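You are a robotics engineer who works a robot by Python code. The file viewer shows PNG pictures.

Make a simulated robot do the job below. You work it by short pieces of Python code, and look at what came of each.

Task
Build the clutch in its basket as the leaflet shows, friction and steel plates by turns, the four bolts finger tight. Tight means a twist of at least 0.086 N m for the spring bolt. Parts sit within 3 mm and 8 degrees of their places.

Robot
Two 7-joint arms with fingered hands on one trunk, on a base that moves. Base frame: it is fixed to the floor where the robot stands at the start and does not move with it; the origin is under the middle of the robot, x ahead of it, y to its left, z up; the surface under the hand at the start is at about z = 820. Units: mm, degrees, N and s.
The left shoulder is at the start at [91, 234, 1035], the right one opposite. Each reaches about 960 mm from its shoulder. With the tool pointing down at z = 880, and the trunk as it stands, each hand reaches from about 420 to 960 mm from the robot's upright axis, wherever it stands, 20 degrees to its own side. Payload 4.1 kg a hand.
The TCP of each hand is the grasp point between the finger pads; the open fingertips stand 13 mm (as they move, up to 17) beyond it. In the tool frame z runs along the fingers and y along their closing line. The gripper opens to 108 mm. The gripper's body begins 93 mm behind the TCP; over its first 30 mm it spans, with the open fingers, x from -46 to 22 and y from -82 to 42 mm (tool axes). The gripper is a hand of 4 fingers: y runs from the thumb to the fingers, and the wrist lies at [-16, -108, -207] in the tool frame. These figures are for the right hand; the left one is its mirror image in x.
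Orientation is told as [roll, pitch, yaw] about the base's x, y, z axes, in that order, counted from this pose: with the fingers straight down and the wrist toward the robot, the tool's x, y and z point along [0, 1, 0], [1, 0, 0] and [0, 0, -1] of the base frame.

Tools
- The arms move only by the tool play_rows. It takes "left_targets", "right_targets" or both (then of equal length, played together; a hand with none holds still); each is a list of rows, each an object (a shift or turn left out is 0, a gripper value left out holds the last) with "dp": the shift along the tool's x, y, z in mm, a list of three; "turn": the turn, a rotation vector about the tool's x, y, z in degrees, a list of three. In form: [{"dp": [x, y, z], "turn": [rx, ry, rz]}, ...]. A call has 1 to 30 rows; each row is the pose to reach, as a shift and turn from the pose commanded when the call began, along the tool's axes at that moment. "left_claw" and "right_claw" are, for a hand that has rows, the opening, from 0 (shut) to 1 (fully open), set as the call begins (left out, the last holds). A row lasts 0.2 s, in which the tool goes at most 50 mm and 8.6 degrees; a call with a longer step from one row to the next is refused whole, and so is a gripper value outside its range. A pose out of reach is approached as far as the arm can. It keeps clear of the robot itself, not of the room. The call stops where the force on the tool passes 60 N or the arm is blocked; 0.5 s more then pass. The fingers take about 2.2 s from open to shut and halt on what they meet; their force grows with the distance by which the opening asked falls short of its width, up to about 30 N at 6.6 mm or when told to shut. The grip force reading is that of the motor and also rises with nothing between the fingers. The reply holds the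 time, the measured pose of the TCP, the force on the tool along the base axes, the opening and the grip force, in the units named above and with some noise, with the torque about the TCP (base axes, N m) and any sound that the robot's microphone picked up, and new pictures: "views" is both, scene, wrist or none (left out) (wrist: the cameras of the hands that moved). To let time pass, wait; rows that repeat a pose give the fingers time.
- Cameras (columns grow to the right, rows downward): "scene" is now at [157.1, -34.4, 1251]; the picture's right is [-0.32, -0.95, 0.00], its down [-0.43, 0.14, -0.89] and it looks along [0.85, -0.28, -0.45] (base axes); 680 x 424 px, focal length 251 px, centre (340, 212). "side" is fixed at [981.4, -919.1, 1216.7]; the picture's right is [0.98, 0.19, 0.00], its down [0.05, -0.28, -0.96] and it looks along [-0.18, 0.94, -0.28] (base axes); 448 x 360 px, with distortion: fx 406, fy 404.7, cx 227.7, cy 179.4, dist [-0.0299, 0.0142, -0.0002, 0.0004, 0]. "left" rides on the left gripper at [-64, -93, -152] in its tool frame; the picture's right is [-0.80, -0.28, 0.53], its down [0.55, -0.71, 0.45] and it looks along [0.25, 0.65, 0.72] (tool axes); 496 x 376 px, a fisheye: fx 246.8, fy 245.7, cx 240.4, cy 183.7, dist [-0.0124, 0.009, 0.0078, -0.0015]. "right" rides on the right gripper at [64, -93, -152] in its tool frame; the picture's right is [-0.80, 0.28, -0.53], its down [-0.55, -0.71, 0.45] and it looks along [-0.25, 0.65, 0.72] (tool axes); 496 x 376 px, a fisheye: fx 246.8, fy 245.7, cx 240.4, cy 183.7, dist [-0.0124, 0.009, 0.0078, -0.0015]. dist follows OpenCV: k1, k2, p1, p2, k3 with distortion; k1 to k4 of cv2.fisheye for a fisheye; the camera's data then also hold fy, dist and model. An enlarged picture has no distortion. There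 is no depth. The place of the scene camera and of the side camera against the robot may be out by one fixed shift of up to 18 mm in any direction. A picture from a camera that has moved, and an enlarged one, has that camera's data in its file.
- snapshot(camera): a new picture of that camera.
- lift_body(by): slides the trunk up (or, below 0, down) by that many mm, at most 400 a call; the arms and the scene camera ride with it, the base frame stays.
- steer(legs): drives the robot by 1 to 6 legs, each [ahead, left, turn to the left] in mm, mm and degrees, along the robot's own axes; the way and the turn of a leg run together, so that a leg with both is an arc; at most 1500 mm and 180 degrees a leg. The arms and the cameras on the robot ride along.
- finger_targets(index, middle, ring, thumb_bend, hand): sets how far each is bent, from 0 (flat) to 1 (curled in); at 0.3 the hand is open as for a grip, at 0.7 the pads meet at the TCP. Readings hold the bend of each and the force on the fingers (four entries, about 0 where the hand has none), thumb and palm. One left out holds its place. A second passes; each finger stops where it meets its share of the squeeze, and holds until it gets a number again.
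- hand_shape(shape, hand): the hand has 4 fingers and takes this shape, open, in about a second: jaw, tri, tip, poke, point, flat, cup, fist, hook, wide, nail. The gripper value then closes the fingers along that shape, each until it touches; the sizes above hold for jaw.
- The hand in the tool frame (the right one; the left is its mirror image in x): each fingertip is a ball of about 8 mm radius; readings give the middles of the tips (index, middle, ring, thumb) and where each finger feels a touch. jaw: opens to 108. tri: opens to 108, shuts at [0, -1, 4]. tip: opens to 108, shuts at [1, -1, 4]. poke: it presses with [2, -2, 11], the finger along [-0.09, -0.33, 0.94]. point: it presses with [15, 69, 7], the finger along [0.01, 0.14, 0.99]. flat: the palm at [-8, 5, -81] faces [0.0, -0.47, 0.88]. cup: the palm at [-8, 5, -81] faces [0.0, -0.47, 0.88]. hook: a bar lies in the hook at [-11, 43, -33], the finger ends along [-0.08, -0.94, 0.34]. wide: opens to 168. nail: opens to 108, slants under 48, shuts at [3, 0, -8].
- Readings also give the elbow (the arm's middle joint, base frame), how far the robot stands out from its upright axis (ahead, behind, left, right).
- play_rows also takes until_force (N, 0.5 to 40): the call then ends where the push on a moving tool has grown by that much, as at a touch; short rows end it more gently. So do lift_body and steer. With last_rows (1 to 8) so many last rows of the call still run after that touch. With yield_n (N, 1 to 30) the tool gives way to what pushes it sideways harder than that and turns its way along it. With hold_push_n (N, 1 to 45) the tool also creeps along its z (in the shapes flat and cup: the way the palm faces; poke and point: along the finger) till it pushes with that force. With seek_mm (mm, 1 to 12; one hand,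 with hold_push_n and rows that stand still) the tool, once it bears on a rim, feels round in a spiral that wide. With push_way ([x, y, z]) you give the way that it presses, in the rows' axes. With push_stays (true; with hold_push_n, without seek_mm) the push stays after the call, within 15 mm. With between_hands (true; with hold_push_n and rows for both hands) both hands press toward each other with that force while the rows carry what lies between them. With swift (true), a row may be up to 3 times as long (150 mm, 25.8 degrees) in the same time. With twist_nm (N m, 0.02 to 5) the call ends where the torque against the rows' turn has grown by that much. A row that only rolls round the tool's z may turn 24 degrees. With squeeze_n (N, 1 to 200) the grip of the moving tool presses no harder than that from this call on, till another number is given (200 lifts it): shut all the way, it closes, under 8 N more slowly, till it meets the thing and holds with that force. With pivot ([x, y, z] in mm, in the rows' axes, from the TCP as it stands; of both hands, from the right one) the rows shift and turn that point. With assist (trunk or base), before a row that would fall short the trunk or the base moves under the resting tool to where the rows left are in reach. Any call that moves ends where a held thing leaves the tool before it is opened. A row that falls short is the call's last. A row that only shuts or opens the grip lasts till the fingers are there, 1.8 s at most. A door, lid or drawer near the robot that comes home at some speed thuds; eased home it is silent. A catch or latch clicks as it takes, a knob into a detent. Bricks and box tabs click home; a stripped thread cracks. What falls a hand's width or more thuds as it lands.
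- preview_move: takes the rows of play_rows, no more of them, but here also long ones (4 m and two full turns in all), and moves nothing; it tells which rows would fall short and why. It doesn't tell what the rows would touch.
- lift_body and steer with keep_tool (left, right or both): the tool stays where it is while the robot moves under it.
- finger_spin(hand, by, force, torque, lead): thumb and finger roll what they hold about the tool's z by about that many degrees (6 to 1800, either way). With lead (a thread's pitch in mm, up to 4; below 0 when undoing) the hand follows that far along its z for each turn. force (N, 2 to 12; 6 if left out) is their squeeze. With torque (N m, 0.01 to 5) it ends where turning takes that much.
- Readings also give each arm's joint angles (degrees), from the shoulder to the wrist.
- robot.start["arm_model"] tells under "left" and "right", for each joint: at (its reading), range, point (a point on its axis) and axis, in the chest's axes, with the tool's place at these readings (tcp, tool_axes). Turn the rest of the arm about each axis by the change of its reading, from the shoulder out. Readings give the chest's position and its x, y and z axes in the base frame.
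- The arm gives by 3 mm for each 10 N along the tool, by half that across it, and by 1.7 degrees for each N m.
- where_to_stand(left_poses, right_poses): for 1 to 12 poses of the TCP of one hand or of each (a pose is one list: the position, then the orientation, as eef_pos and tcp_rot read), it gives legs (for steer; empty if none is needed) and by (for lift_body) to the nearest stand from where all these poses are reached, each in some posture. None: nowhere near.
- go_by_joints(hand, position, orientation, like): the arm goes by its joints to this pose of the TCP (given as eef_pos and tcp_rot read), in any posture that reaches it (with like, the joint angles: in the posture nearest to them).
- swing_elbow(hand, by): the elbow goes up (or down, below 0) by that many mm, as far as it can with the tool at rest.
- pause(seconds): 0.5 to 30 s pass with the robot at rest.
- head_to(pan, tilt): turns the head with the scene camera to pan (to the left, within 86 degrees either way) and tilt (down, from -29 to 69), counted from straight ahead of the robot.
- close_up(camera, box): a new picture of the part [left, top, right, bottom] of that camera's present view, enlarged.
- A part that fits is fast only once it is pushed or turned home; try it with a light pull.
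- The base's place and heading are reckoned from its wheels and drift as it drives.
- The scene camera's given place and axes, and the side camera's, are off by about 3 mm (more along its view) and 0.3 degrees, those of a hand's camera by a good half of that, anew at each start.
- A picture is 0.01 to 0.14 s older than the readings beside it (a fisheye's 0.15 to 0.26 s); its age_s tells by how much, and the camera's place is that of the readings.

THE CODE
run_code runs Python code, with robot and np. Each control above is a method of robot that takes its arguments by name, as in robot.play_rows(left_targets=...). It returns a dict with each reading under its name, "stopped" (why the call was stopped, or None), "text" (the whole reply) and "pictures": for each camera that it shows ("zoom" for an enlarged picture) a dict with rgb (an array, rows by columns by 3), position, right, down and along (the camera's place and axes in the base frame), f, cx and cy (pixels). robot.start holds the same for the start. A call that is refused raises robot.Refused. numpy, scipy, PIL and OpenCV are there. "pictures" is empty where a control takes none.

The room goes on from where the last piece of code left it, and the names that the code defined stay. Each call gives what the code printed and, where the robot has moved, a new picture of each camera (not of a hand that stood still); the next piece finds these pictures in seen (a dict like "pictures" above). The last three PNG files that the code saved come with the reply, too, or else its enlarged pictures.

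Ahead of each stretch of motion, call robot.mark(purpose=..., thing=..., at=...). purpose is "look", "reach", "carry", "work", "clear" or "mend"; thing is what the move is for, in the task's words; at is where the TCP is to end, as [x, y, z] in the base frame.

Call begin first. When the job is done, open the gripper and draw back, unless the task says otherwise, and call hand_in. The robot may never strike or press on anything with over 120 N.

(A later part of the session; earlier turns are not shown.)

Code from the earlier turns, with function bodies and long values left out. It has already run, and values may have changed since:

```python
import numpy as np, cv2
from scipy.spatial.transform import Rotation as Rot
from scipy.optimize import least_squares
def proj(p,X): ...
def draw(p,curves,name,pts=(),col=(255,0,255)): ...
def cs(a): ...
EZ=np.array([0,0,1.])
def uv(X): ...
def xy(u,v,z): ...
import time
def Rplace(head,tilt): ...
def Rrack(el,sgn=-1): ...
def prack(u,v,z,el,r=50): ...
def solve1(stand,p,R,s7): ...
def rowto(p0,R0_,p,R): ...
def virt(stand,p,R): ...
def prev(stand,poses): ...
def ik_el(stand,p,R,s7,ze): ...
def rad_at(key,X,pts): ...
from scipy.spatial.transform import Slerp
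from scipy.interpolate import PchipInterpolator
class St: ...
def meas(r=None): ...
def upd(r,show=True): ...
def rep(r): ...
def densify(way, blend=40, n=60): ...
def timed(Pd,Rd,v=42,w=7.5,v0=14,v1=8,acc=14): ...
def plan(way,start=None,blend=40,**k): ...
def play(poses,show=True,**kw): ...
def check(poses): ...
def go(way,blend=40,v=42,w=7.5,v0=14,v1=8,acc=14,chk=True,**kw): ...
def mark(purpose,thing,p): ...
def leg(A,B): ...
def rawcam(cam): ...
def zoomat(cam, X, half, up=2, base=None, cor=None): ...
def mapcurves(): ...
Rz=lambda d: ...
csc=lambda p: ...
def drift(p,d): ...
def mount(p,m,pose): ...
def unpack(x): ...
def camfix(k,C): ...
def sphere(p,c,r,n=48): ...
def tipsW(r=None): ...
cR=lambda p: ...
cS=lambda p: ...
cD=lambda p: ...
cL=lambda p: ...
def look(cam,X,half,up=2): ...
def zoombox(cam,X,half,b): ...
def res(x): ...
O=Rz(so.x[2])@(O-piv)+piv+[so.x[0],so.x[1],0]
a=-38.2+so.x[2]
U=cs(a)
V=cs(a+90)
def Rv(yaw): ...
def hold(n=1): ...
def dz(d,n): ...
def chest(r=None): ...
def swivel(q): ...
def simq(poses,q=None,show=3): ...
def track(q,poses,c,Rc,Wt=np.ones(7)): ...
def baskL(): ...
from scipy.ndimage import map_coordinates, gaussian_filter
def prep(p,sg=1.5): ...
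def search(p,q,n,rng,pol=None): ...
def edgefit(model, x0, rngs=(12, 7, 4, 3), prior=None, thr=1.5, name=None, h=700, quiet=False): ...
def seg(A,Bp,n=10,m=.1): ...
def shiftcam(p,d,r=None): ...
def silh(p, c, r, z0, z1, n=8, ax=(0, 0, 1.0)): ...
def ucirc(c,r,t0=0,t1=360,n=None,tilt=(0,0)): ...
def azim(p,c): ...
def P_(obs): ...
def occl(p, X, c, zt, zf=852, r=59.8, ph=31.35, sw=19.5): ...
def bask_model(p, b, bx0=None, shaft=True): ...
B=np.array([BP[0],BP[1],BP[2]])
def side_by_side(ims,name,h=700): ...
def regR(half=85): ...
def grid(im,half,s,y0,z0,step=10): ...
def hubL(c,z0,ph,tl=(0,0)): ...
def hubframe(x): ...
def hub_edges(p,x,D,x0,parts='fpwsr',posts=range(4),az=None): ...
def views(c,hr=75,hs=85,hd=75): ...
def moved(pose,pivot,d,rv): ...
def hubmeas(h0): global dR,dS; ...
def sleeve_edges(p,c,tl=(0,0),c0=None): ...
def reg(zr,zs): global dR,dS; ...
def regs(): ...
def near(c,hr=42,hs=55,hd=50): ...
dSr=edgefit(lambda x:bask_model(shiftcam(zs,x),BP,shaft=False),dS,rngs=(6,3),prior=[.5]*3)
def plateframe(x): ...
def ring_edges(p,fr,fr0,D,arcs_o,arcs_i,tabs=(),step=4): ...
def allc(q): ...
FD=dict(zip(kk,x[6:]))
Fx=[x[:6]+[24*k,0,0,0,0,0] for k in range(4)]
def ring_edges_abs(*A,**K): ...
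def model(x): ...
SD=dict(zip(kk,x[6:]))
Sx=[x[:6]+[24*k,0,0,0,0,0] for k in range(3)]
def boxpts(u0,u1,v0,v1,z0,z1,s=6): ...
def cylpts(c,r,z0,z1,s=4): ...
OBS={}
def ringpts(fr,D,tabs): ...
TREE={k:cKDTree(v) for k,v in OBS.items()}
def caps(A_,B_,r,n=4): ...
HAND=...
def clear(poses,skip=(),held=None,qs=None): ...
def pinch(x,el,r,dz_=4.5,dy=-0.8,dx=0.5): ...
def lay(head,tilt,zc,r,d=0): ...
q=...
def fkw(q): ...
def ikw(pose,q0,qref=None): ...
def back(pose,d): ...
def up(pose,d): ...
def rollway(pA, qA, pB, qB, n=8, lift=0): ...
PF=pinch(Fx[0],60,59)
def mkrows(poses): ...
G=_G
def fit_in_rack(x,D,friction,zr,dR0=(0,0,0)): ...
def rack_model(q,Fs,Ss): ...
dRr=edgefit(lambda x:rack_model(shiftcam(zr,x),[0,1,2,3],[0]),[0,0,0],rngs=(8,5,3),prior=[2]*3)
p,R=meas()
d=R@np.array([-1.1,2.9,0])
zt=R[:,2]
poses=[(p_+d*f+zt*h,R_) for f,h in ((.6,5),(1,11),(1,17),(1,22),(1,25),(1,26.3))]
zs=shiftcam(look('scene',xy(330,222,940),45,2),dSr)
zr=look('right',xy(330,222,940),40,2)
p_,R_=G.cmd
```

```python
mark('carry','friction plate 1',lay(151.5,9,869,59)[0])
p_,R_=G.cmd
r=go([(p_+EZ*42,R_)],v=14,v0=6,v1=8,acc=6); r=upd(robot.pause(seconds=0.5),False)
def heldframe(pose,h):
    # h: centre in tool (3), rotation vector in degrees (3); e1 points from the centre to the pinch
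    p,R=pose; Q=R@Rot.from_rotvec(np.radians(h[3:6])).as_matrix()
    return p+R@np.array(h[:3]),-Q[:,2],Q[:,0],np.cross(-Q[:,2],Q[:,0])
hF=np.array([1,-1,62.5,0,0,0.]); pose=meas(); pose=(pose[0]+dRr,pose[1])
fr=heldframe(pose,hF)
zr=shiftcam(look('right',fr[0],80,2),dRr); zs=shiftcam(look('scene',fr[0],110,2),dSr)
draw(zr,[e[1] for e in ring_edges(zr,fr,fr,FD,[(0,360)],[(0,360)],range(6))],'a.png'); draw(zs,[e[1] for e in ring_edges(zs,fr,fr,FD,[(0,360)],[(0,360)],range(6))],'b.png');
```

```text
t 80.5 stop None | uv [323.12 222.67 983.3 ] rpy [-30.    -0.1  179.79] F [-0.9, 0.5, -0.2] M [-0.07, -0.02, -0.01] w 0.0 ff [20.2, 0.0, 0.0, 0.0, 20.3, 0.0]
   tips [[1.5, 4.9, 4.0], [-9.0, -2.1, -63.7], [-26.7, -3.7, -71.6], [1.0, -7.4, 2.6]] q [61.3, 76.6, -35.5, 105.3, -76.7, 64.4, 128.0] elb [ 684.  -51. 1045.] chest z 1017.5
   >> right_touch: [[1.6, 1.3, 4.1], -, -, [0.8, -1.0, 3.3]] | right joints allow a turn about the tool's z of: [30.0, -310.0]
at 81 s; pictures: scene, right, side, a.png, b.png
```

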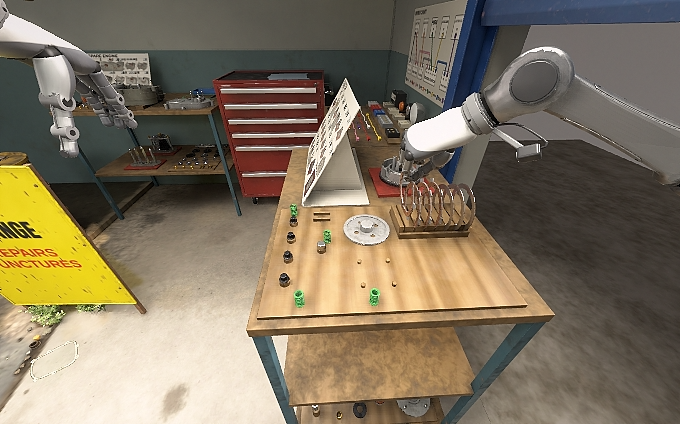

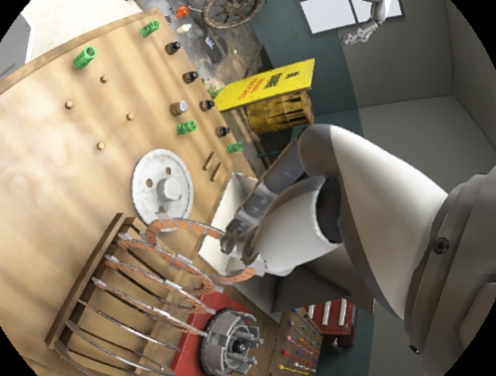

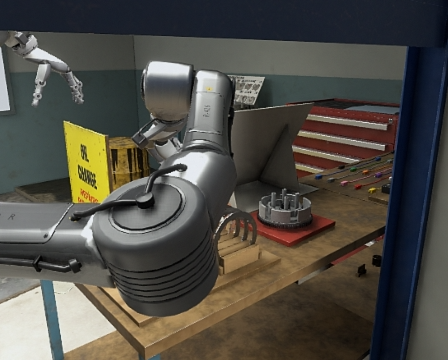

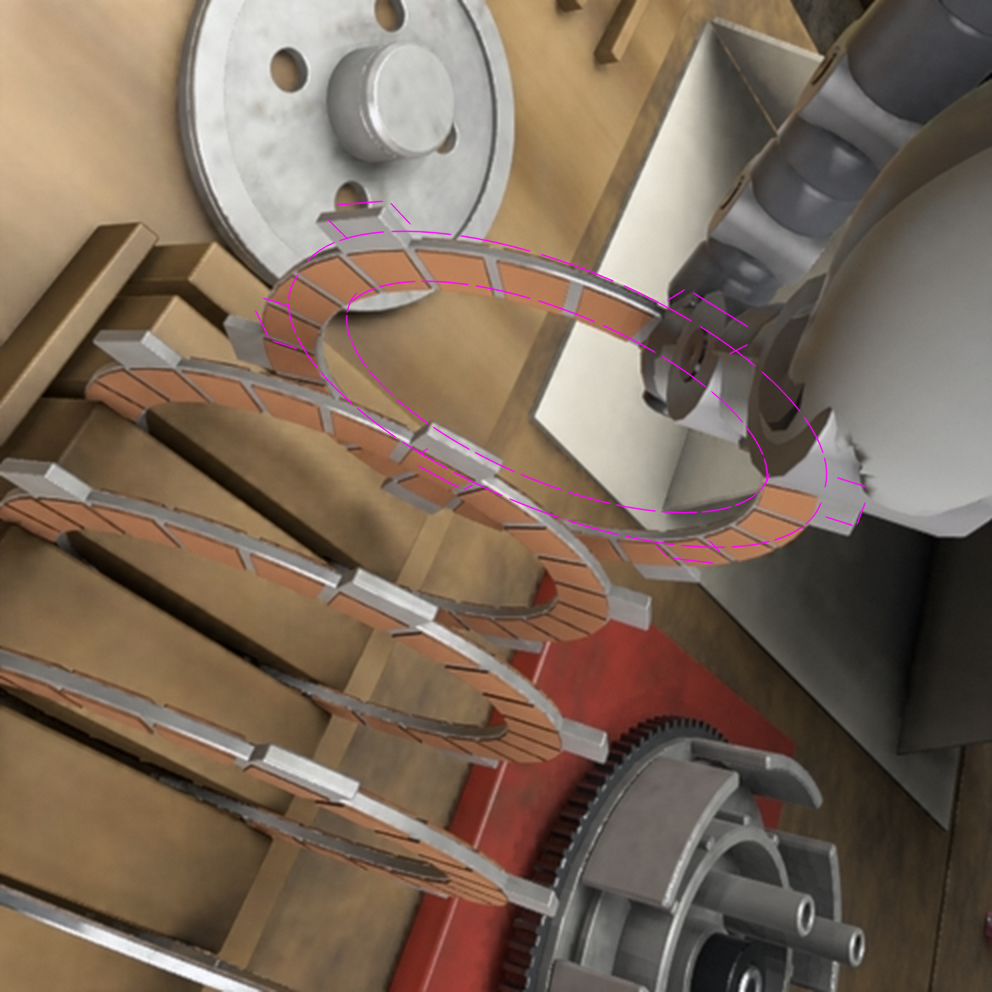

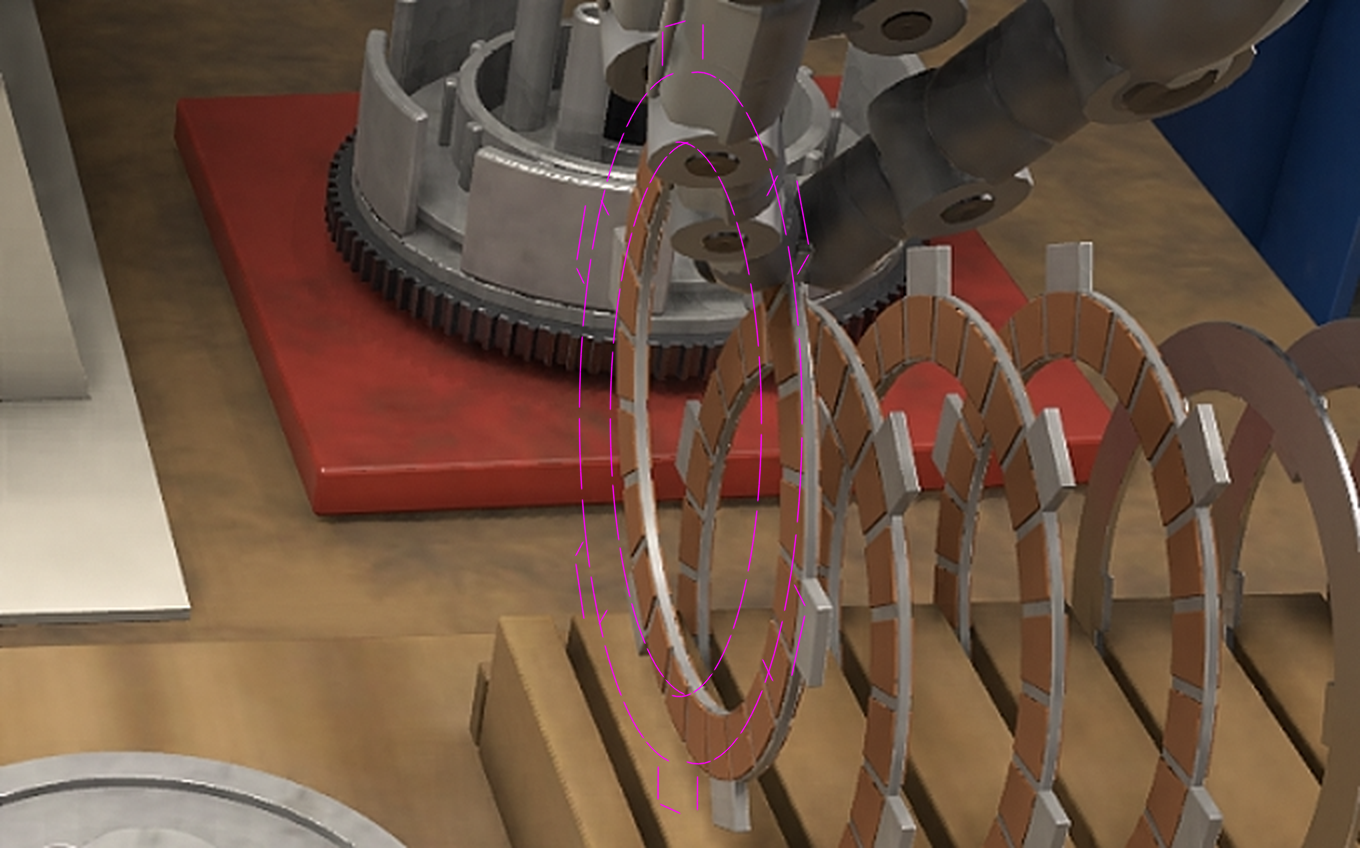

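```python
h0=np.array([2,-7,62,6,0,0.]); f0=heldframe(pose,h0)
def model(h):
    fr=heldframe(pose,h)
    return ring_edges(zr,fr,f0,FD,[(14,52),(68,112),(250,292)],[(20,120),(230,290)],[1,2,4,5])+ring_edges(zs,fr,f0,FD,[(14,52),(68,112),(128,172),(188,232),(248,270)],[(20,270)],[1,2,3,4])
hF=edgefit(model,h0,rngs=(20,12,7,4,3),name='a.png')
def heldpts(h,D,tabs): return ringpts(heldframe((np.zeros(3),np.eye(3)),h),D,tabs)
def pose_for(h,c,Q):
    # tool pose that gives the held plate centre c and frame Q (as Rplace gives it)
    R=Q@Rot.from_rotvec(np.radians(h[3:6])).as_matrix().T; return np.array(c)-R@np.array(h[:3]),R
def layp(h,tilt,zc,d=0,head=151.5): return pose_for(h,np.array([B[0],B[1],zc])+d*cs(a+head),Rplace(a+head,tilt))
def carry_way(h):
    p_,R_=G.cmd; q0=np.array(G.r['right_joint angles'])
    A1=(p_+EZ*72-U*8,R_); qA=simq([A1],show=0)[-1][0]
    Lh=layp(h,9,945); qB=ikw(Lh,[67,63,-55,46,-58,72,-66])[0]
    return [A1]+rollway(A1,qA,Lh,qB,lift=28)+[layp(h,9,917)]
way=carry_way(hF); poses=plan(way,blend=25,v=42,w=7.8,acc=12,v0=12,v1=6); o=simq(poses,show=3); print(len(poses),check(poses))
print(clear(poses[1:],skip=['F1'],held=heldpts(hF,FD,True),qs=[x[0] for x in o[1:]]))
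```

```text
fit [ 2.56 -7.01 60.76  6.53  1.66 -0.71] med 0.88 n 271
q [ 67  75 -36 102 -75  69 129] elb [ 669.  -35. 1065.] wr [ 426.  134. 1216.] e 0.0 sw -73
q [ 70  72 -35  94 -74  75 105] elb [ 656.  -20. 1068.] wr [ 437.  160. 1239.] e 0.0 sw -69
q [ 68  71 -34  88 -73  79  76] elb [ 652.  -14. 1055.] wr [ 458.  191. 1229.] e 0.0 sw -67
q [ 66  69 -33  81 -74  82  47] elb [ 648.   -9. 1041.] wr [ 484.  224. 1212.] e 0.0 sw -65
q [ 64  66 -32  73 -75  84  16] elb [ 641.   -1. 1027.] wr [ 513.  260. 1188.] e 0.0 sw -64
q [ 64  63 -33  62 -77  86 -16] elb [ 627.   11. 1016.] wr [ 543.  299. 1157.] e 0.0 sw -62
q [ 67  59 -34  46 -80  88 -50] elb [ 601.   32. 1012.] wr [ 573.  343. 1126.] e 0.0 sw -60
q [ 66  56 -35  40 -81  86 -64] elb [590.  40. 999.] wr [ 583.  360. 1086.] e 0.0 sw -60
23 True
{('hand', 'basket'): (np.float64(22.4), 21), ('held', 'basket'): (np.float64(11.8), 21), ('held', 'F2'): (np.float64(2.9), 2), ('held', 'F3'): (np.float64(11.2), 4), ('held', 'F4'): (np.float64(30.2), 4)}
at 81 s; pictures: scene, side, a.png
```

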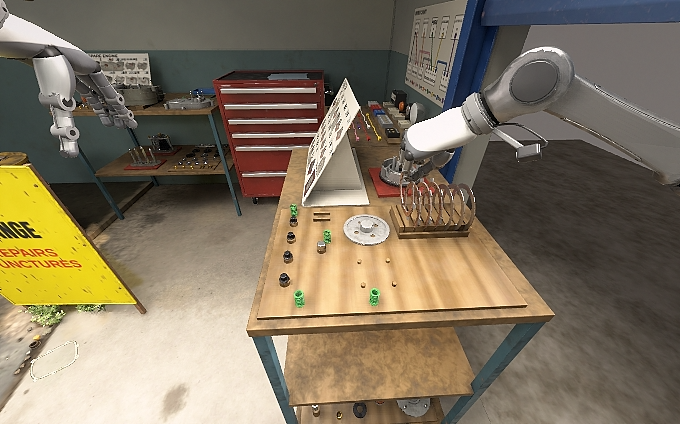

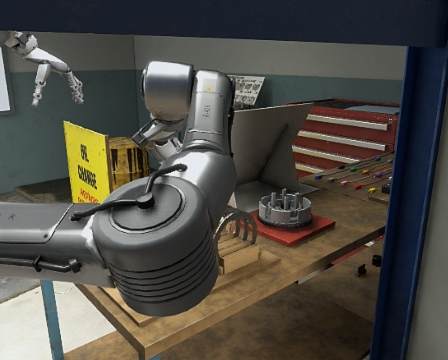

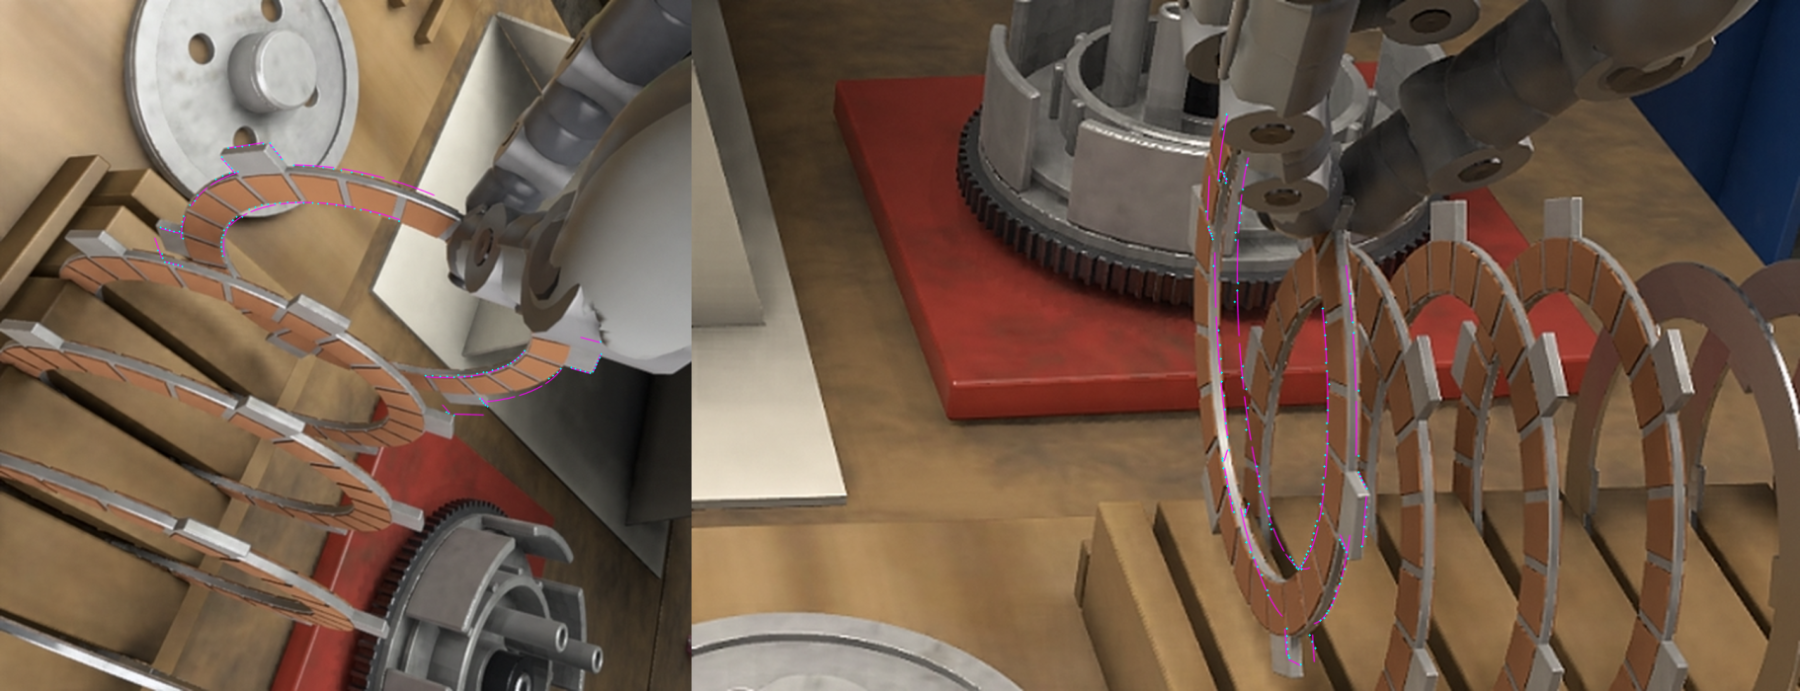

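```python
def gradmaps(p,sg=2.5):
    key='_g%g'%sg
    if key not in p:
        im=np.sqrt(p['rgb'].astype(np.float32)/255)*255; im=cv2.GaussianBlur(im,(0,0),sg)
        p[key]=(cv2.Sobel(im,cv2.CV_32F,1,0)/8,cv2.Sobel(im,cv2.CV_32F,0,1)/8)
    return p[key]
def score(items,sg=2.5):
    tot=0;n=0; by={}
    for p,c in items: by.setdefault(id(p['rgb']),[p,[],[]]); by[id(p['rgb'])][1].append(c); by[id(p['rgb'])][2].append(c+np.gradient(c,axis=0)*.01)
    for p,cs1,cs2 in by.values():
        q=proj(p,np.vstack(cs1)); t=proj(p,np.vstack(cs2))-q; t/=np.linalg.norm(t,axis=1)[:,None]+1e-12
        gx,gy=gradmaps(p,sg); h,w=gx.shape[:2]; i=np.clip(q[:,1].astype(int),0,h-1); j=np.clip(q[:,0].astype(int),0,w-1)
        gn=np.linalg.norm(gx[i,j]*t[:,1:]-gy[i,j]*t[:,:1],axis=1); gt=np.linalg.norm(gx[i,j]*t[:,:1]+gy[i,j]*t[:,1:],axis=1)
        tot+=np.minimum(np.maximum(gn-gt,0),4).sum(); n+=len(q)
    return tot/n
def hp2h(v,r):
    # v: pinch point in tool (3) and rotation (3); r: distance from pinch to centre
    return np.r_[v[:3]+Rot.from_rotvec(np.radians(v[3:6])).apply([0,0,r]),v[3:6]]
def fit_held(model,v0,r,sig=(1,.8,1,3,2,3),n=500,name=None,seed=0):
    h0=hp2h(np.array(v0,float),r); items0=model(h0)
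    # rigid copy of the edge points, for a quick search
    pose=model.pose; Q0=pose[1]@Rot.from_rotvec(np.radians(h0[3:])).as_matrix(); c0=pose[0]+pose[1]@h0[:3]
    by={}
    for p,c in items0: by.setdefault(id(p['rgb']),[p,[],[]]); by[id(p['rgb'])][1].append((c-c0)@Q0); by[id(p['rgb'])][2].append(np.gradient(c,axis=0)@Q0)
    by=[(p,np.vstack(x_),np.vstack(y_)) for p,x_,y_ in by.values()]
    def sc(v,sg):
        h=hp2h(v,r); Q=pose[1]@Rot.from_rotvec(np.radians(h[3:])).as_matrix(); c=pose[0]+pose[1]@h[:3]; tot=0;m=0
        for p,X,Tn in by:
            P=X@Q.T+c; q=proj(p,P); t=proj(p,P+.01*Tn@Q.T)-q; t/=np.linalg.norm(t,axis=1)[:,None]+1e-12
            gx,gy=gradmaps(p,sg); H_,W_=gx.shape[:2]; i=np.clip(q[:,1].astype(int),0,H_-1); j=np.clip(q[:,0].astype(int),0,W_-1)
            gn=np.linalg.norm(gx[i,j]*t[:,1:]-gy[i,j]*t[:,:1],axis=1); gt=np.linalg.norm(gx[i,j]*t[:,:1]+gy[i,j]*t[:,1:],axis=1)
            tot+=np.minimum(np.maximum(gn-gt,0),7/sg).sum()*sg/7; m+=len(q)
        return tot/m
    rg=np.random.default_rng(seed); sig=np.array(sig,float); pop=np.array(v0)+rg.normal(size=(n*3,6))*sig
    for it,(sg,k) in enumerate(((4,.4),(4,.25),(2.5,.15),(2.5,.08),(2.5,0))):
        s_=np.array([sc(v,sg) for v in pop]); el=pop[np.argsort(-s_)[:15]]
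        pop=np.vstack([el,el[rg.integers(0,15,n)]+rg.normal(size=(n,6))*sig*k])
    print('search',el[0],s_.max().round(2))
    h=edgefit(model,hp2h(el[0],r),rngs=(5,3,3),name=name,prior=[1.5]*6)
    return h
model.pose=pose
hF=fit_held(model,[1,-1,3.5,6,0,0],58.5,name='a.png')
def carry_way(h,rise=85,du=-20,lift=15):
    p_,R_=G.cmd; A1=(p_+EZ*rise+U*du,R_); qA=simq([A1],show=0)[-1][0]
    Lh=layp(h,9,940); qB=ikw(Lh,[67,63,-55,46,-58,72,-66])[0]
    return [A1]+rollway(A1,qA,Lh,qB,lift=lift)+[layp(h,9,917)]
for prm in ((85,-20,15),(70,-30,20),(60,-40,25)):
    way=carry_way(hF,*prm); poses=plan(way,blend=25,v=42,w=7.8,acc=12,v0=12,v1=6); o=simq(poses,show=0)
    print(prm,len(poses),clear(poses[1:],skip=['F1'],held=heldpts(hF,FD,True),qs=[x[0] for x in o[1:]]))
```

```text
search [ 0.57 -1.99  4.96  3.44  2.74 -1.05] 0.73
fit [ 3.49 -5.67 63.32  3.36  3.05 -0.82] med 0.71 n 320
(85, -20, 15) 23 {('hand', 'basket'): (np.float64(23.1), 21), ('held', 'basket'): (np.float64(11.8), 21), ('held', 'F2'): (np.float64(6.7), 4), ('held', 'F3'): (np.float64(19.6), 5)}
(70, -30, 20) 23 {('hand', 'basket'): (np.float64(23.1), 21), ('held', 'basket'): (np.float64(11.8), 21), ('held', 'F2'): (np.float64(1.1), 4), ('held', 'F3'): (np.float64(22.5), 5)}
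(60, -40, 25) 23 {('hand', 'basket'): (np.float64(23.1), 21), ('held', 'basket'): (np.float64(11.8), 21), ('held', 'F2'): (np.float64(7.5), 4), ('held', 'F3'): (np.float64(26.8), 5)}
at 81 s; pictures: a.png
```

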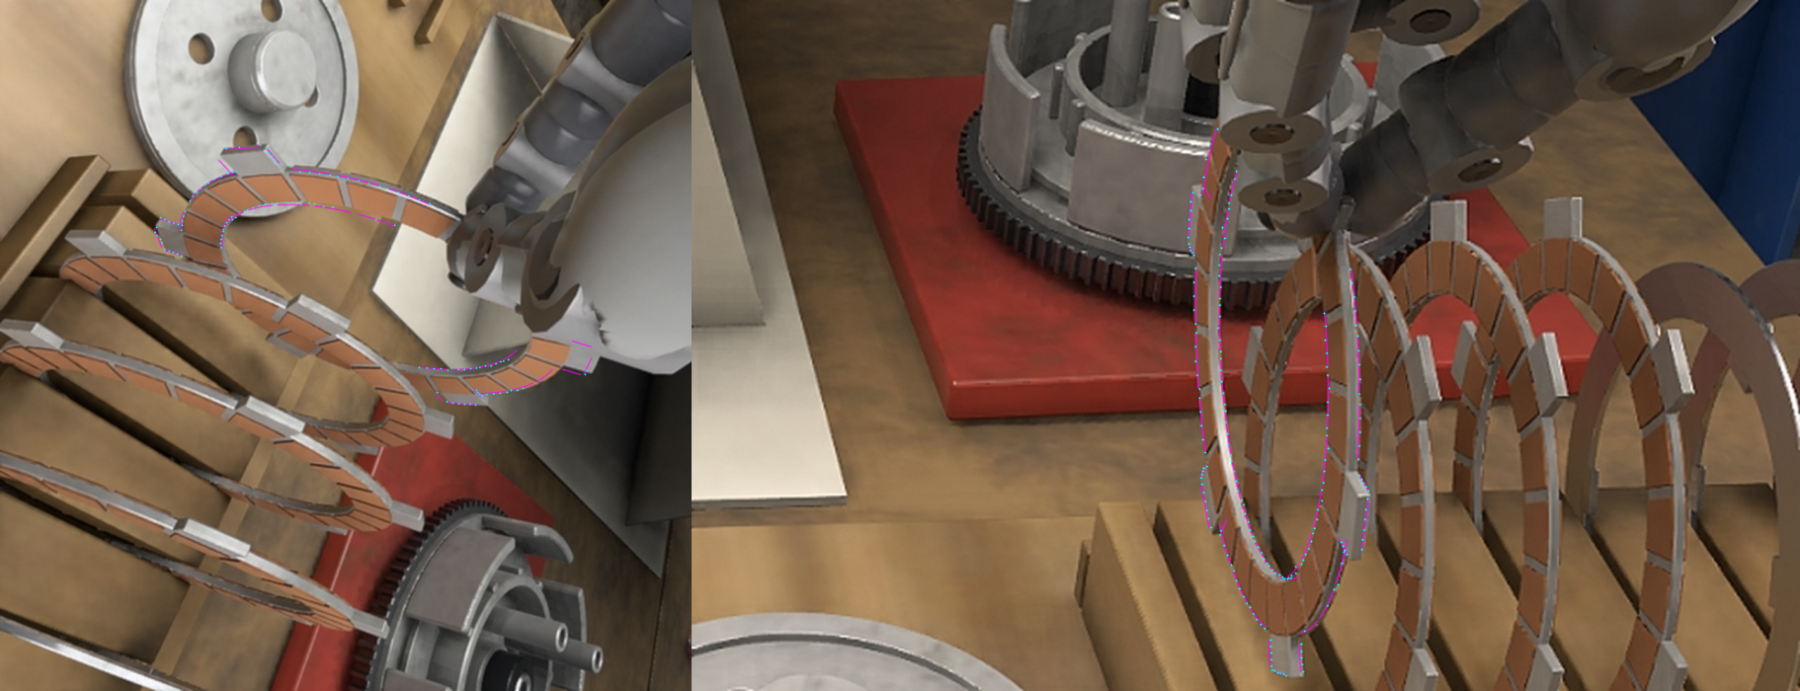

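```python
from scipy.ndimage import distance_transform_edt
from scipy.interpolate import CubicSpline
from scipy.optimize import minimize
G0=np.array([120,-60,810.]); GS=3.; GN=(200,235,180)
def uvs(P): return np.c_[(P-O)@U,(P-O)@V,P[:,2]]
def grid_of(keys):
    occ=np.ones(GN,bool)
    for k in keys:
        i=np.round((uvs(OBS[k])-G0)/GS).astype(int); i=i[((i>=0)&(i<GN)).all(1)]; occ[i[:,0],i[:,1],i[:,2]]=False
    return (distance_transform_edt(occ)*GS).astype(np.float32)
GBIG=grid_of(['door','leaflet']); GST=grid_of(['table','rack','basket','parts'])
def dist(g,P): return map_coordinates(g,((uvs(P)-G0)/GS).T,order=1,mode='nearest')
def optpath(A,Bp,qA,qB,plates,held=None,n=22,m_pl=16,m_st=22,m_big=45,init=None):
    gp=grid_of(plates) if plates else None
    ts=np.linspace(0,1,41); sl=Slerp(ts,Rot.from_matrix([A[1]]+[fkw(qA+(qB-qA)*t)[1] for t in ts[1:-1]]+[Bp[1]]))
    kn=np.linspace(0,1,6); t=np.linspace(0,1,n); hp=None if held is None else held[::3]
    def build(x,t=t):
        P=np.vstack([A[0],A[0]+(Bp[0]-A[0])*kn[1:-1,None]+x[:12].reshape(4,3),Bp[0]])
        w=np.exp(np.r_[x[12:17]/40]); s=np.r_[0,np.cumsum(w)]/w.sum()
        return CubicSpline(kn,P,bc_type='natural')(t),sl(np.clip(PchipInterpolator(kn,s)(t),0,1))
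    def parts(x):
        P,Rs=build(x); M=Rs.as_matrix()
        S=(P[:,None]+np.einsum('nij,kj->nki',M,HAND[:,:3])).reshape(-1,3); rr_=np.tile(HAND[:,3],n); ii=np.repeat(np.arange(n),len(HAND))
        if hp is not None:
            S=np.vstack([S,(P[:,None]+np.einsum('nij,kj->nki',M,hp)).reshape(-1,3)]); rr_=np.r_[rr_,np.full(n*len(hp),1.5)]; ii=np.r_[ii,np.repeat(np.arange(n),len(hp))]
        out=[]
        for g,m in ((GBIG,m_big),(GST,m_st),(gp,m_pl)):
            if g is None: continue
            d=dist(g,S)-rr_; mn=np.full(n,1e3); np.minimum.at(mn,ii,d)
            mm=np.minimum(m,np.minimum(mn[0]+60*t,mn[-1]+60*(1-t))); out.append(np.maximum(0,mm-mn))
        dl=np.c_[np.diff(P,axis=0),np.degrees((Rs[:-1].inv()*Rs[1:]).magnitude())*5]
        return np.r_[np.concatenate(out)*6,np.linalg.norm(dl,axis=1)*.5,np.diff(P,2,axis=0).ravel()*1.0]
    best=None
    for x0 in (init or [np.r_[np.tile(EZ*50,4),-30,0,0,0,0],np.r_[EZ*60+V*30,EZ*60+V*30,EZ*50,EZ*30,-50,0,0,0,0]]):
        so=least_squares(parts,x0,diff_step=None,x_scale=10,max_nfev=25)
        if best is None or so.cost<best.cost: best=so
    P,Rs=build(best.x,np.linspace(0,1,200)); print('cost',round(best.cost),'viol',(parts(best.x)[:n*(3 if plates else 2)]/6).max().round(1))
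    return [(p,R) for p,R in zip(P,Rs.as_matrix())]
def timed_list(L,**k): return timed(np.array([p for p,R in L]),Rot.from_matrix([R for p,R in L]),**k)
t0=time.time()
Lh=layp(hF,9,918); qB=ikw(Lh,[67,63,-55,46,-58,72,-66])[0]
path=optpath(G.cmd,Lh,np.array(G.r['right_joint angles']),qB,['F2','F3','F4','S1','S2','S3'],heldpts(hF,FD,True))
poses=timed_list(path,v=42,w=8,acc=12,v0=12,v1=6); o=simq(poses,show=3); print(len(poses),check(poses),time.time()-t0)
print(clear(poses,skip=['F1'],held=heldpts(hF,FD,True),qs=[x[0] for x in o])); print([uv(heldframe(q,hF)[0]).round().tolist() for q in poses[::2]])
```

```text
cost 9123 viol 14.2
q [ 66  75 -35  99 -75  70 117] elb [ 669.  -35. 1060.] wr [ 435.  145. 1212.] e 0.0 sw -72
q [ 70  72 -34  89 -73  79  88] elb [ 652.  -16. 1068.] wr [ 453.  178. 1250.] e 0.0 sw -67
q [ 62  70 -33  86 -74  77  56] elb [ 658.  -20. 1030.] wr [ 479.  211. 1188.] e 0.0 sw -67
q [ 60  68 -32  78 -74  80  24] elb [ 652.  -14. 1012.] wr [ 511.  247. 1161.] e 0.0 sw -65
q [ 60  64 -31  66 -75  83  -9] elb [ 638.   -1. 1000.] wr [ 545.  287. 1136.] e 0.0 sw -63
q [ 62  59 -32  51 -77  85 -45] elb [613.  21. 991.] wr [ 578.  332. 1099.] e 0.0 sw -60
q [ 65  56 -33  39 -78  86 -67] elb [590.  39. 992.] wr [ 596.  360. 1076.] e 0.0 sw -58
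20 True 2.903027057647705
{('hand', 'basket'): (np.float64(24.0), 19), ('held', 'rack'): (np.float64(25.5), 0), ('held', 'basket'): (np.float64(12.4), 19), ('held', 'F2'): (np.float64(3.1), 1), ('held', 'F3'): (np.float64(14.9), 2), ('held', 'F4'): (np.float64(34.2), 3)}
[[331.0, 260.0, 944.0], [341.0, 290.0, 1002.0], [351.0, 324.0, 1021.0], [358.0, 355.0, 991.0], [363.0, 383.0, 969.0], [368.0, 408.0, 968.0], [371.0, 430.0, 965.0], [375.0, 449.0, 954.0], [379.0, 466.0, 936.0], [383.0, 477.0, 921.0]]
at 81 s; pictures: scene, side
```

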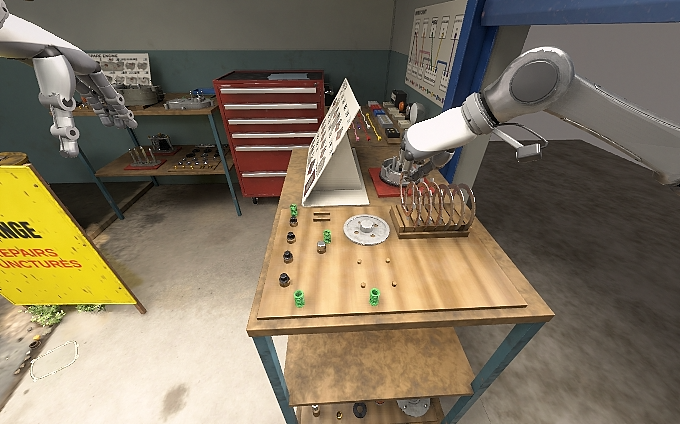

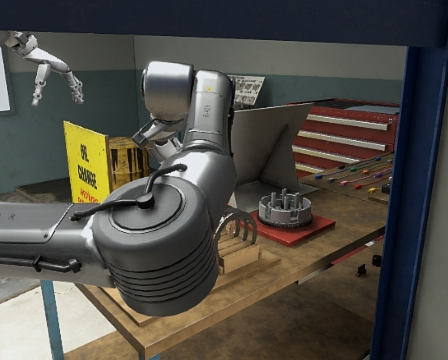

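```python
import inspect
for c in ('scene','side','right','left'):
    r_=robot.snapshot(camera=c); globals()['P_'+c]=list(r_['pictures'].values())[0]
from PIL import Image
Image.fromarray(P_scene['rgb']).resize((1360,848),Image.LANCZOS).save('a.png')
Image.fromarray(P_side['rgb']).resize((896,720),Image.LANCZOS).save('b.png')
Image.fromarray(P_right['rgb']).resize((992,752),Image.LANCZOS).save('c.png')
print(G.r['text'])
print(uv(G.cmd[0]), [np.round([G.cmd[1][:,i]@U,G.cmd[1][:,i]@V,G.cmd[1][2,i]],2) for i in range(3)])
print(qB, q)
print([k for k in TREE])
print(HAND.round())
```

```text
t: 81.0
left_eef_pos: [303.5, 108.4, 1098.0]
left_tcp_rot: [0.1, 0.2, 58.0]
left_contact_force: [-1.2, 0.6, -0.3]
left_mean force: [0.04, 0.06, 0.14]
left_moment: [0.01, -0.02, 0.0]
left_grip_width: 107.5
left_finger_force: 0.1
left_shape: jaw
left_bend: [0.3, 0.3, 0.3, 0.3]
left_finger forces: [0.0, 0.1, 0.0, 0.1, 0.1, 0.0]
left_fingertips: [[-9.6, 61.5, 4.4], [10.7, 61.6, 4.2], [28.3, 62.4, 0.2], [7.0, -60.9, 1.4]]
left_joint angles: [78.5, 73.7, -32.4, 120.9, 83.1, -102.6, 61.3]
left_elbow: [-53.6, 18.9, 1109.7]
right_eef_pos: [744.1, -157.8, 982.9]
right_tcp_rot: [-30.0, -0.1, 142.8]
right_contact_force: [0.1, 0.5, -0.2]
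right_mean force: [0.46, -0.18, -0.36]
right_moment: [0.01, -0.02, -0.01]
right_grip_width: 0.0
right_finger_force: 22.3
right_shape: tip
right_bend: [0.7, 1.0, 1.0, 0.7]
right_finger forces: [20.3, 0.0, 0.1, 0.0, 20.3, 0.0]
right_fingertips: [[1.5, 4.9, 4.0], [-9.0, -2.1, -63.7], [-26.7, -3.7, -71.6], [1.0, -7.4, 2.6]]
right_touch: [[1.7, 1.4, 4.0], -, -, [1.1, -1.7, 2.9]]
right_joint angles: [61.3, 76.6, -35.5, 105.4, -76.7, 64.4, 128.0]
right_elbow: [867.7, -594.2, 1045.3]
trunk travel left (down, up): [-525.0, 415.0]
robot x, y, heading: [232.0, -535.9, 57.8]
stands out: [662.0, 289.0, 614.0, 643.0]
chest position: [237.5, -530.6, 1017.6]
chest axes: [[0.5302, 0.8478, -0.0038], [-0.8478, 0.5302, 0.0002], [0.0022, 0.0031, 1.0]]
head pan, tilt: [-8.1, 36.0]
[322.54 223.05 983.08] [array([-0.  , -0.87, -0.5 ]), array([-1.,  0.,  0.]), array([-0.  ,  0.5 , -0.87])]
[ 69.93  60.83 -57.01  40.29 -58.32  78.26 -69.06] [ 63.22  82.26 -51.81  80.03 -52.95  80.03 104.56]
['leaflet', 'door', 'table', 'rack', 'basket', 'parts', 'F1', 'F2', 'F3', 'F4', 'S1', 'S2', 'S3']
[[   0.  -10.    4.    8.]
 [  -1.  -14.   -6.    8.]
 [  -2.  -19.  -15.    8.]
 [  -2.  -19.  -15.   11.]
 [  -3.  -22.  -27.   11.]
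 [  -3.  -24.  -38.   11.]
 [  -4.  -27.  -50.   11.]
 [  -4.  -27.  -50.   16.]
 [  -4.  -26.  -65.   16.]
 [  -5.  -26.  -80.   16.]
 [  -5.  -25.  -95.   16.]
 [   1.   10.    4.    8.]
 [   2.   14.   -4.    8.]
 [   3.   19.  -12.    8.]
 [   3.   19.  -12.   10.]
 [   4.   22.  -21.   10.]
 [   6.   26.  -31.   10.]
 [   7.   29.  -40.   10.]
 [   7.   29.  -40.   11.]
 [   9.   28.  -55.   11.]
 [  12.   28.  -71.   11.]
 [  14.   27.  -86.   11.]
 [ -10.   31.  -35.   10.]
 [ -10.   20.  -37.   10.]
 [ -10.    8.  -39.   10.]
 [ -10.   -3.  -41.   10.]
 [ -10.   31.  -35.   11.]
 [ -10.   30.  -52.   11.]
 [ -10.   29.  -69.   11.]
 [ -10.   28.  -86.   11.]
 [ -29.   31.  -35.   10.]
 [ -29.   20.  -37.   10.]
 [ -29.    8.  -39.   10.]
 [ -29.   -3.  -41.   10.]
 [ -29.   31.  -35.   11.]
 [ -29.   30.  -52.   11.]
 [ -29.   29.  -69.   11.]
 [ -29.   28.  -86.   11.]
 [   5.   24.  -98.   20.]
 [   5.    4. -106.   20.]
 [   5.  -16. -113.   20.]
 [   5.  -35. -120.   20.]
 [   5.  -55. -128.   20.]
 [ -13.   24.  -98.   20.]
 [ -13.    4. -106.   20.]
 [ -13.  -16. -113.   20.]
 [ -13.  -35. -120.   20.]
 [ -13.  -55. -128.   20.]
 [ -31.   24.  -98.   20.]
 [ -31.    4. -106.   20.]
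 [ -31.  -16. -113.   20.]
 [ -31.  -35. -120.   20.]
 [ -31.  -55. -128.   20.]
 [ -16.  -68. -152.   46.]
 [ -16.  -88. -180.   46.]
 [ -16. -108. -207.   46.]
 [ -16. -108. -207.   62.]
 [  68. -101. -161.   20.]
 [  73. -114. -175.   22.]]
at 81 s; pictures: a.png, b.png, c.png
```

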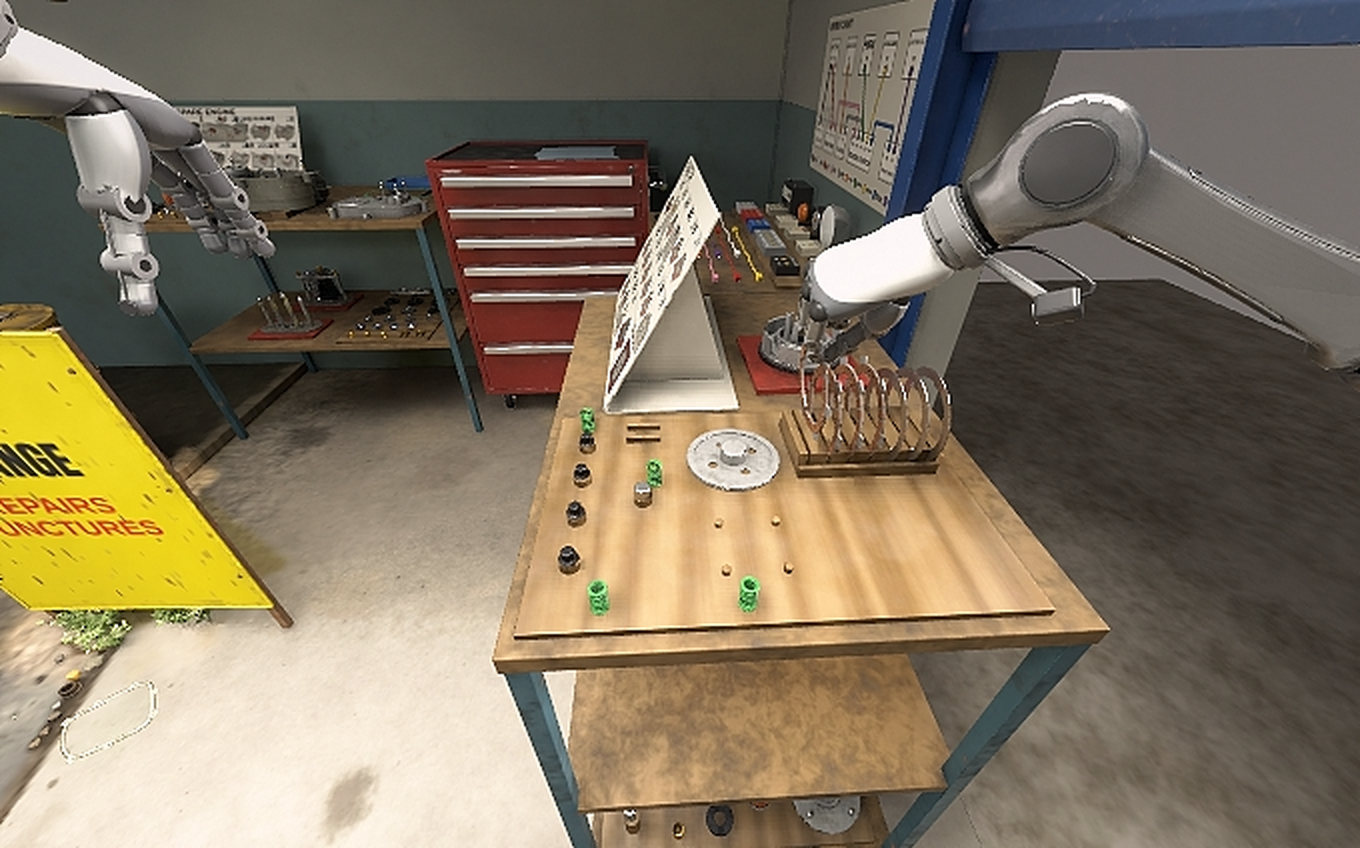

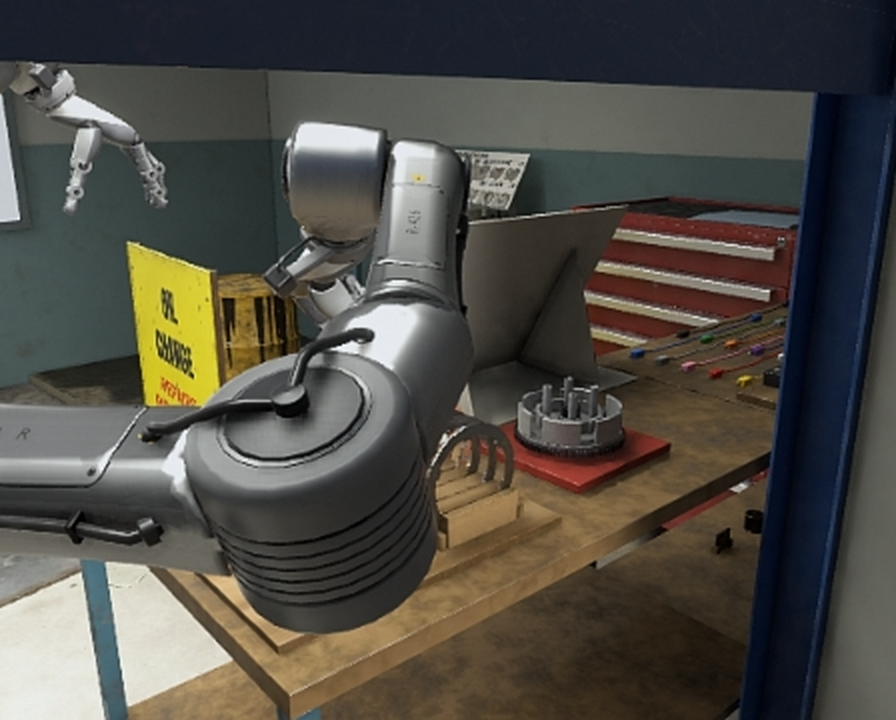

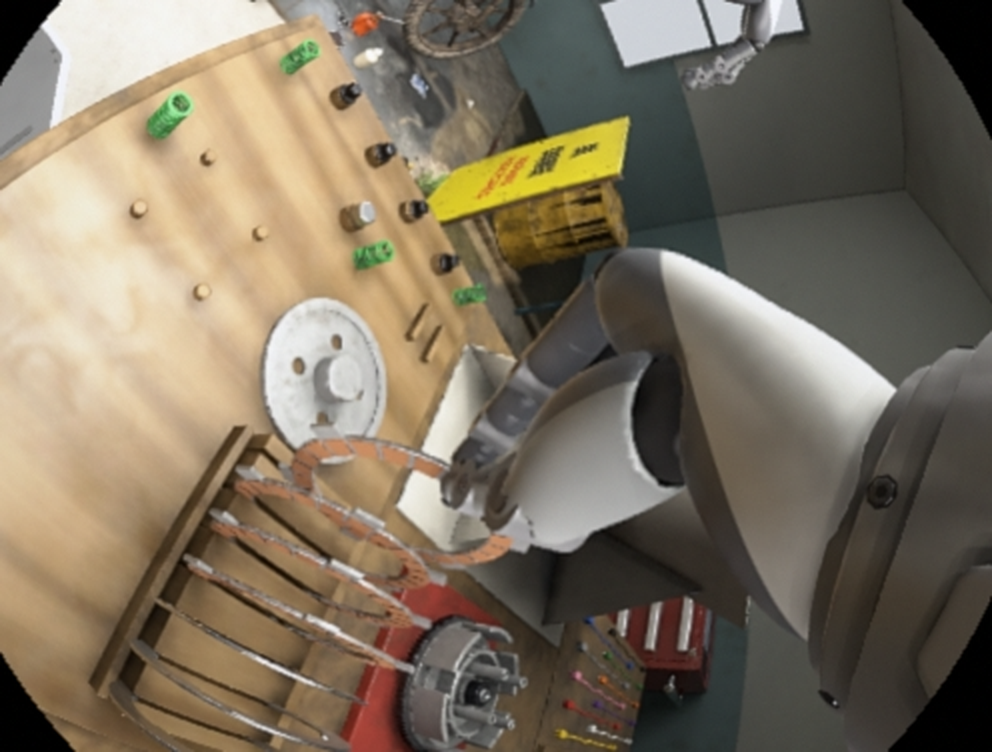

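```python
q=np.array(G.r['right_joint angles'],float)
hov=layp(hF,9,918); hp=heldpts(hF,FD,True)
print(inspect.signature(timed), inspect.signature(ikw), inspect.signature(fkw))
o=simq([hov]*4,qB,show=0)[-1]; qH=o[0]; print(qH.round(),o[1].round(),o[2].round(),o[3])
pl=['F2','F3','F4','S1','S2','S3']
for d0 in ([-8,25,45],[-12,45,40],[-15,60,50]):
    A=(G.cmd[0]+d0[0]*U+d0[1]*V+d0[2]*EZ,G.cmd[1]); qA=simq([A]*4,q,show=0)[-1][0]
    path=optpath(A,hov,qA,qH,pl,hp,m_pl=14)
    poses=plan([A]+path[20::20]+[hov],blend=20,v=55,w=13,acc=18)
    qs=[o[0] for o in simq(poses,show=0)]
    print(d0,len(poses),clear(poses,skip=('F1',),held=hp,qs=qs))
    print(np.array([uv(p) for p,R in poses]).round()[::2].tolist())
```

```text
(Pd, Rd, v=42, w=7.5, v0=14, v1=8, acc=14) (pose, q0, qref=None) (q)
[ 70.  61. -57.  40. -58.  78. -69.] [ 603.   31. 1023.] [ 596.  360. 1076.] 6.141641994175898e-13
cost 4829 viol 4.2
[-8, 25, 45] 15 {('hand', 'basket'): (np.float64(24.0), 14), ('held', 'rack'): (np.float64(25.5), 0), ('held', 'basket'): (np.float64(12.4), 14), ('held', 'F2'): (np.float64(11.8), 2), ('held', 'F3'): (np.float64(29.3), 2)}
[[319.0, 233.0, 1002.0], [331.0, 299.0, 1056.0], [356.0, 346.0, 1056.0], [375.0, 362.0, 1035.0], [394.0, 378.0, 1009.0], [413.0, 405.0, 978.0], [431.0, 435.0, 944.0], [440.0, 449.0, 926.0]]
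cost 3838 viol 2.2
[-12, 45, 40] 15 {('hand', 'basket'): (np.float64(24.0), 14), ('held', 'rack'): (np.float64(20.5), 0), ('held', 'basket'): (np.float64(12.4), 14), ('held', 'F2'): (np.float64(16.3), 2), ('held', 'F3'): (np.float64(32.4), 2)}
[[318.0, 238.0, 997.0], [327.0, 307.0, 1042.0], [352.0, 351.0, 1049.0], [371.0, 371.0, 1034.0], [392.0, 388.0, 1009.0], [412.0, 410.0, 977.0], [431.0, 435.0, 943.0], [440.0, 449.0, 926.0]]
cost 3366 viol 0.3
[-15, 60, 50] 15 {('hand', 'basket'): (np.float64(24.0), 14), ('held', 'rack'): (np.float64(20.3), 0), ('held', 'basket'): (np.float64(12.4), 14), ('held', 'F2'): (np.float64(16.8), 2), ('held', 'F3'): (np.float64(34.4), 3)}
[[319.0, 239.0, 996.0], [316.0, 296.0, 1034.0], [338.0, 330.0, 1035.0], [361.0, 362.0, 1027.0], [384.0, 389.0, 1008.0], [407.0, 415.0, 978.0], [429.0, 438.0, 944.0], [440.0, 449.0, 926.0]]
at 81 s; pictures: none, as the robot has not moved
```

```python
def gtor(poses,h):
    return np.array([np.cross(h[:3],R.T@-EZ) for p,R in poses])
print(gtor(poses,np.array(hF)).round().tolist())
print([ (np.round([R[:,2]@U,R[:,2]@V,R[2,2]],2)).tolist() for p,R in poses])
o=simq(poses,show=1)
```

```text
[[-5.0, 29.0, 3.0], [-5.0, 29.0, 3.0], [-9.0, 33.0, 3.0], [-15.0, 37.0, 4.0], [-22.0, 40.0, 5.0], [-29.0, 41.0, 5.0], [-35.0, 40.0, 6.0], [-41.0, 39.0, 6.0], [-47.0, 35.0, 6.0], [-53.0, 30.0, 6.0], [-57.0, 24.0, 5.0], [-60.0, 16.0, 5.0], [-62.0, 9.0, 4.0], [-63.0, 3.0, 4.0], [-63.0, 1.0, 4.0]]
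[[-0.0, 0.5, -0.87], [-0.0, 0.5, -0.87], [-0.01, 0.56, -0.83], [-0.03, 0.65, -0.76], [-0.09, 0.72, -0.69], [-0.16, 0.77, -0.62], [-0.25, 0.8, -0.54], [-0.35, 0.81, -0.47], [-0.46, 0.79, -0.4], [-0.56, 0.75, -0.34], [-0.67, 0.69, -0.28], [-0.76, 0.61, -0.24], [-0.83, 0.52, -0.22], [-0.87, 0.45, -0.21], [-0.88, 0.42, -0.21]]
q [ 64  74 -37 101 -77  66 126] elb [ 669.  -33. 1049.] wr [ 427.  150. 1184.] e 0.0 sw -74
q [ 69  70 -38  94 -77  70 124] elb [ 648.  -10. 1056.] wr [ 420.  178. 1207.] e 0.0 sw -72
q [ 72  67 -38  87 -76  73 112] elb [ 632.    5. 1059.] wr [ 422.  204. 1222.] e 0.0 sw -69
q [ 71  66 -38  84 -76  75  97] elb [ 629.    9. 1056.] wr [ 432.  219. 1222.] e 0.0 sw -68
q [ 71  66 -37  80 -75  77  82] elb [ 626.   11. 1052.] wr [ 444.  233. 1220.] e 0.0 sw -67
q [ 70  65 -37  77 -75  79  66] elb [ 625.   13. 1047.] wr [ 458.  246. 1214.] e 0.0 sw -66
q [ 69  65 -36  74 -75  81  50] elb [ 624.   14. 1041.] wr [ 473.  259. 1206.] e 0.0 sw -65
q [ 68  64 -35  71 -75  82  34] elb [ 624.   14. 1033.] wr [ 490.  272. 1193.] e 0.0 sw -64
q [ 66  63 -34  67 -75  83  18] elb [ 624.   14. 1025.] wr [ 508.  285. 1177.] e 0.0 sw -63
q [ 65  63 -34  63 -75  84   1] elb [ 623.   15. 1016.] wr [ 527.  299. 1159.] e 0.0 sw -62
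q [ 64  61 -34  58 -76  84 -16] elb [ 619.   18. 1007.] wr [ 545.  314. 1138.] e 0.0 sw -62
q [ 64  60 -34  53 -76  85 -33] elb [ 613.   22. 1000.] wr [ 564.  329. 1117.] e 0.0 sw -61
q [ 64  58 -34  46 -77  85 -50] elb [604.  29. 995.] wr [ 580.  344. 1096.] e 0.0 sw -60
q [ 64  57 -34  41 -77  85 -61] elb [596.  35. 993.] wr [ 591.  354. 1083.] e 0.0 sw -59
q [ 65  56 -34  39 -78  85 -67] elb [591.  38. 993.] wr [ 596.  360. 1076.] e 0.0 sw -59
at 81 s; pictures: none, as the robot has not moved
```

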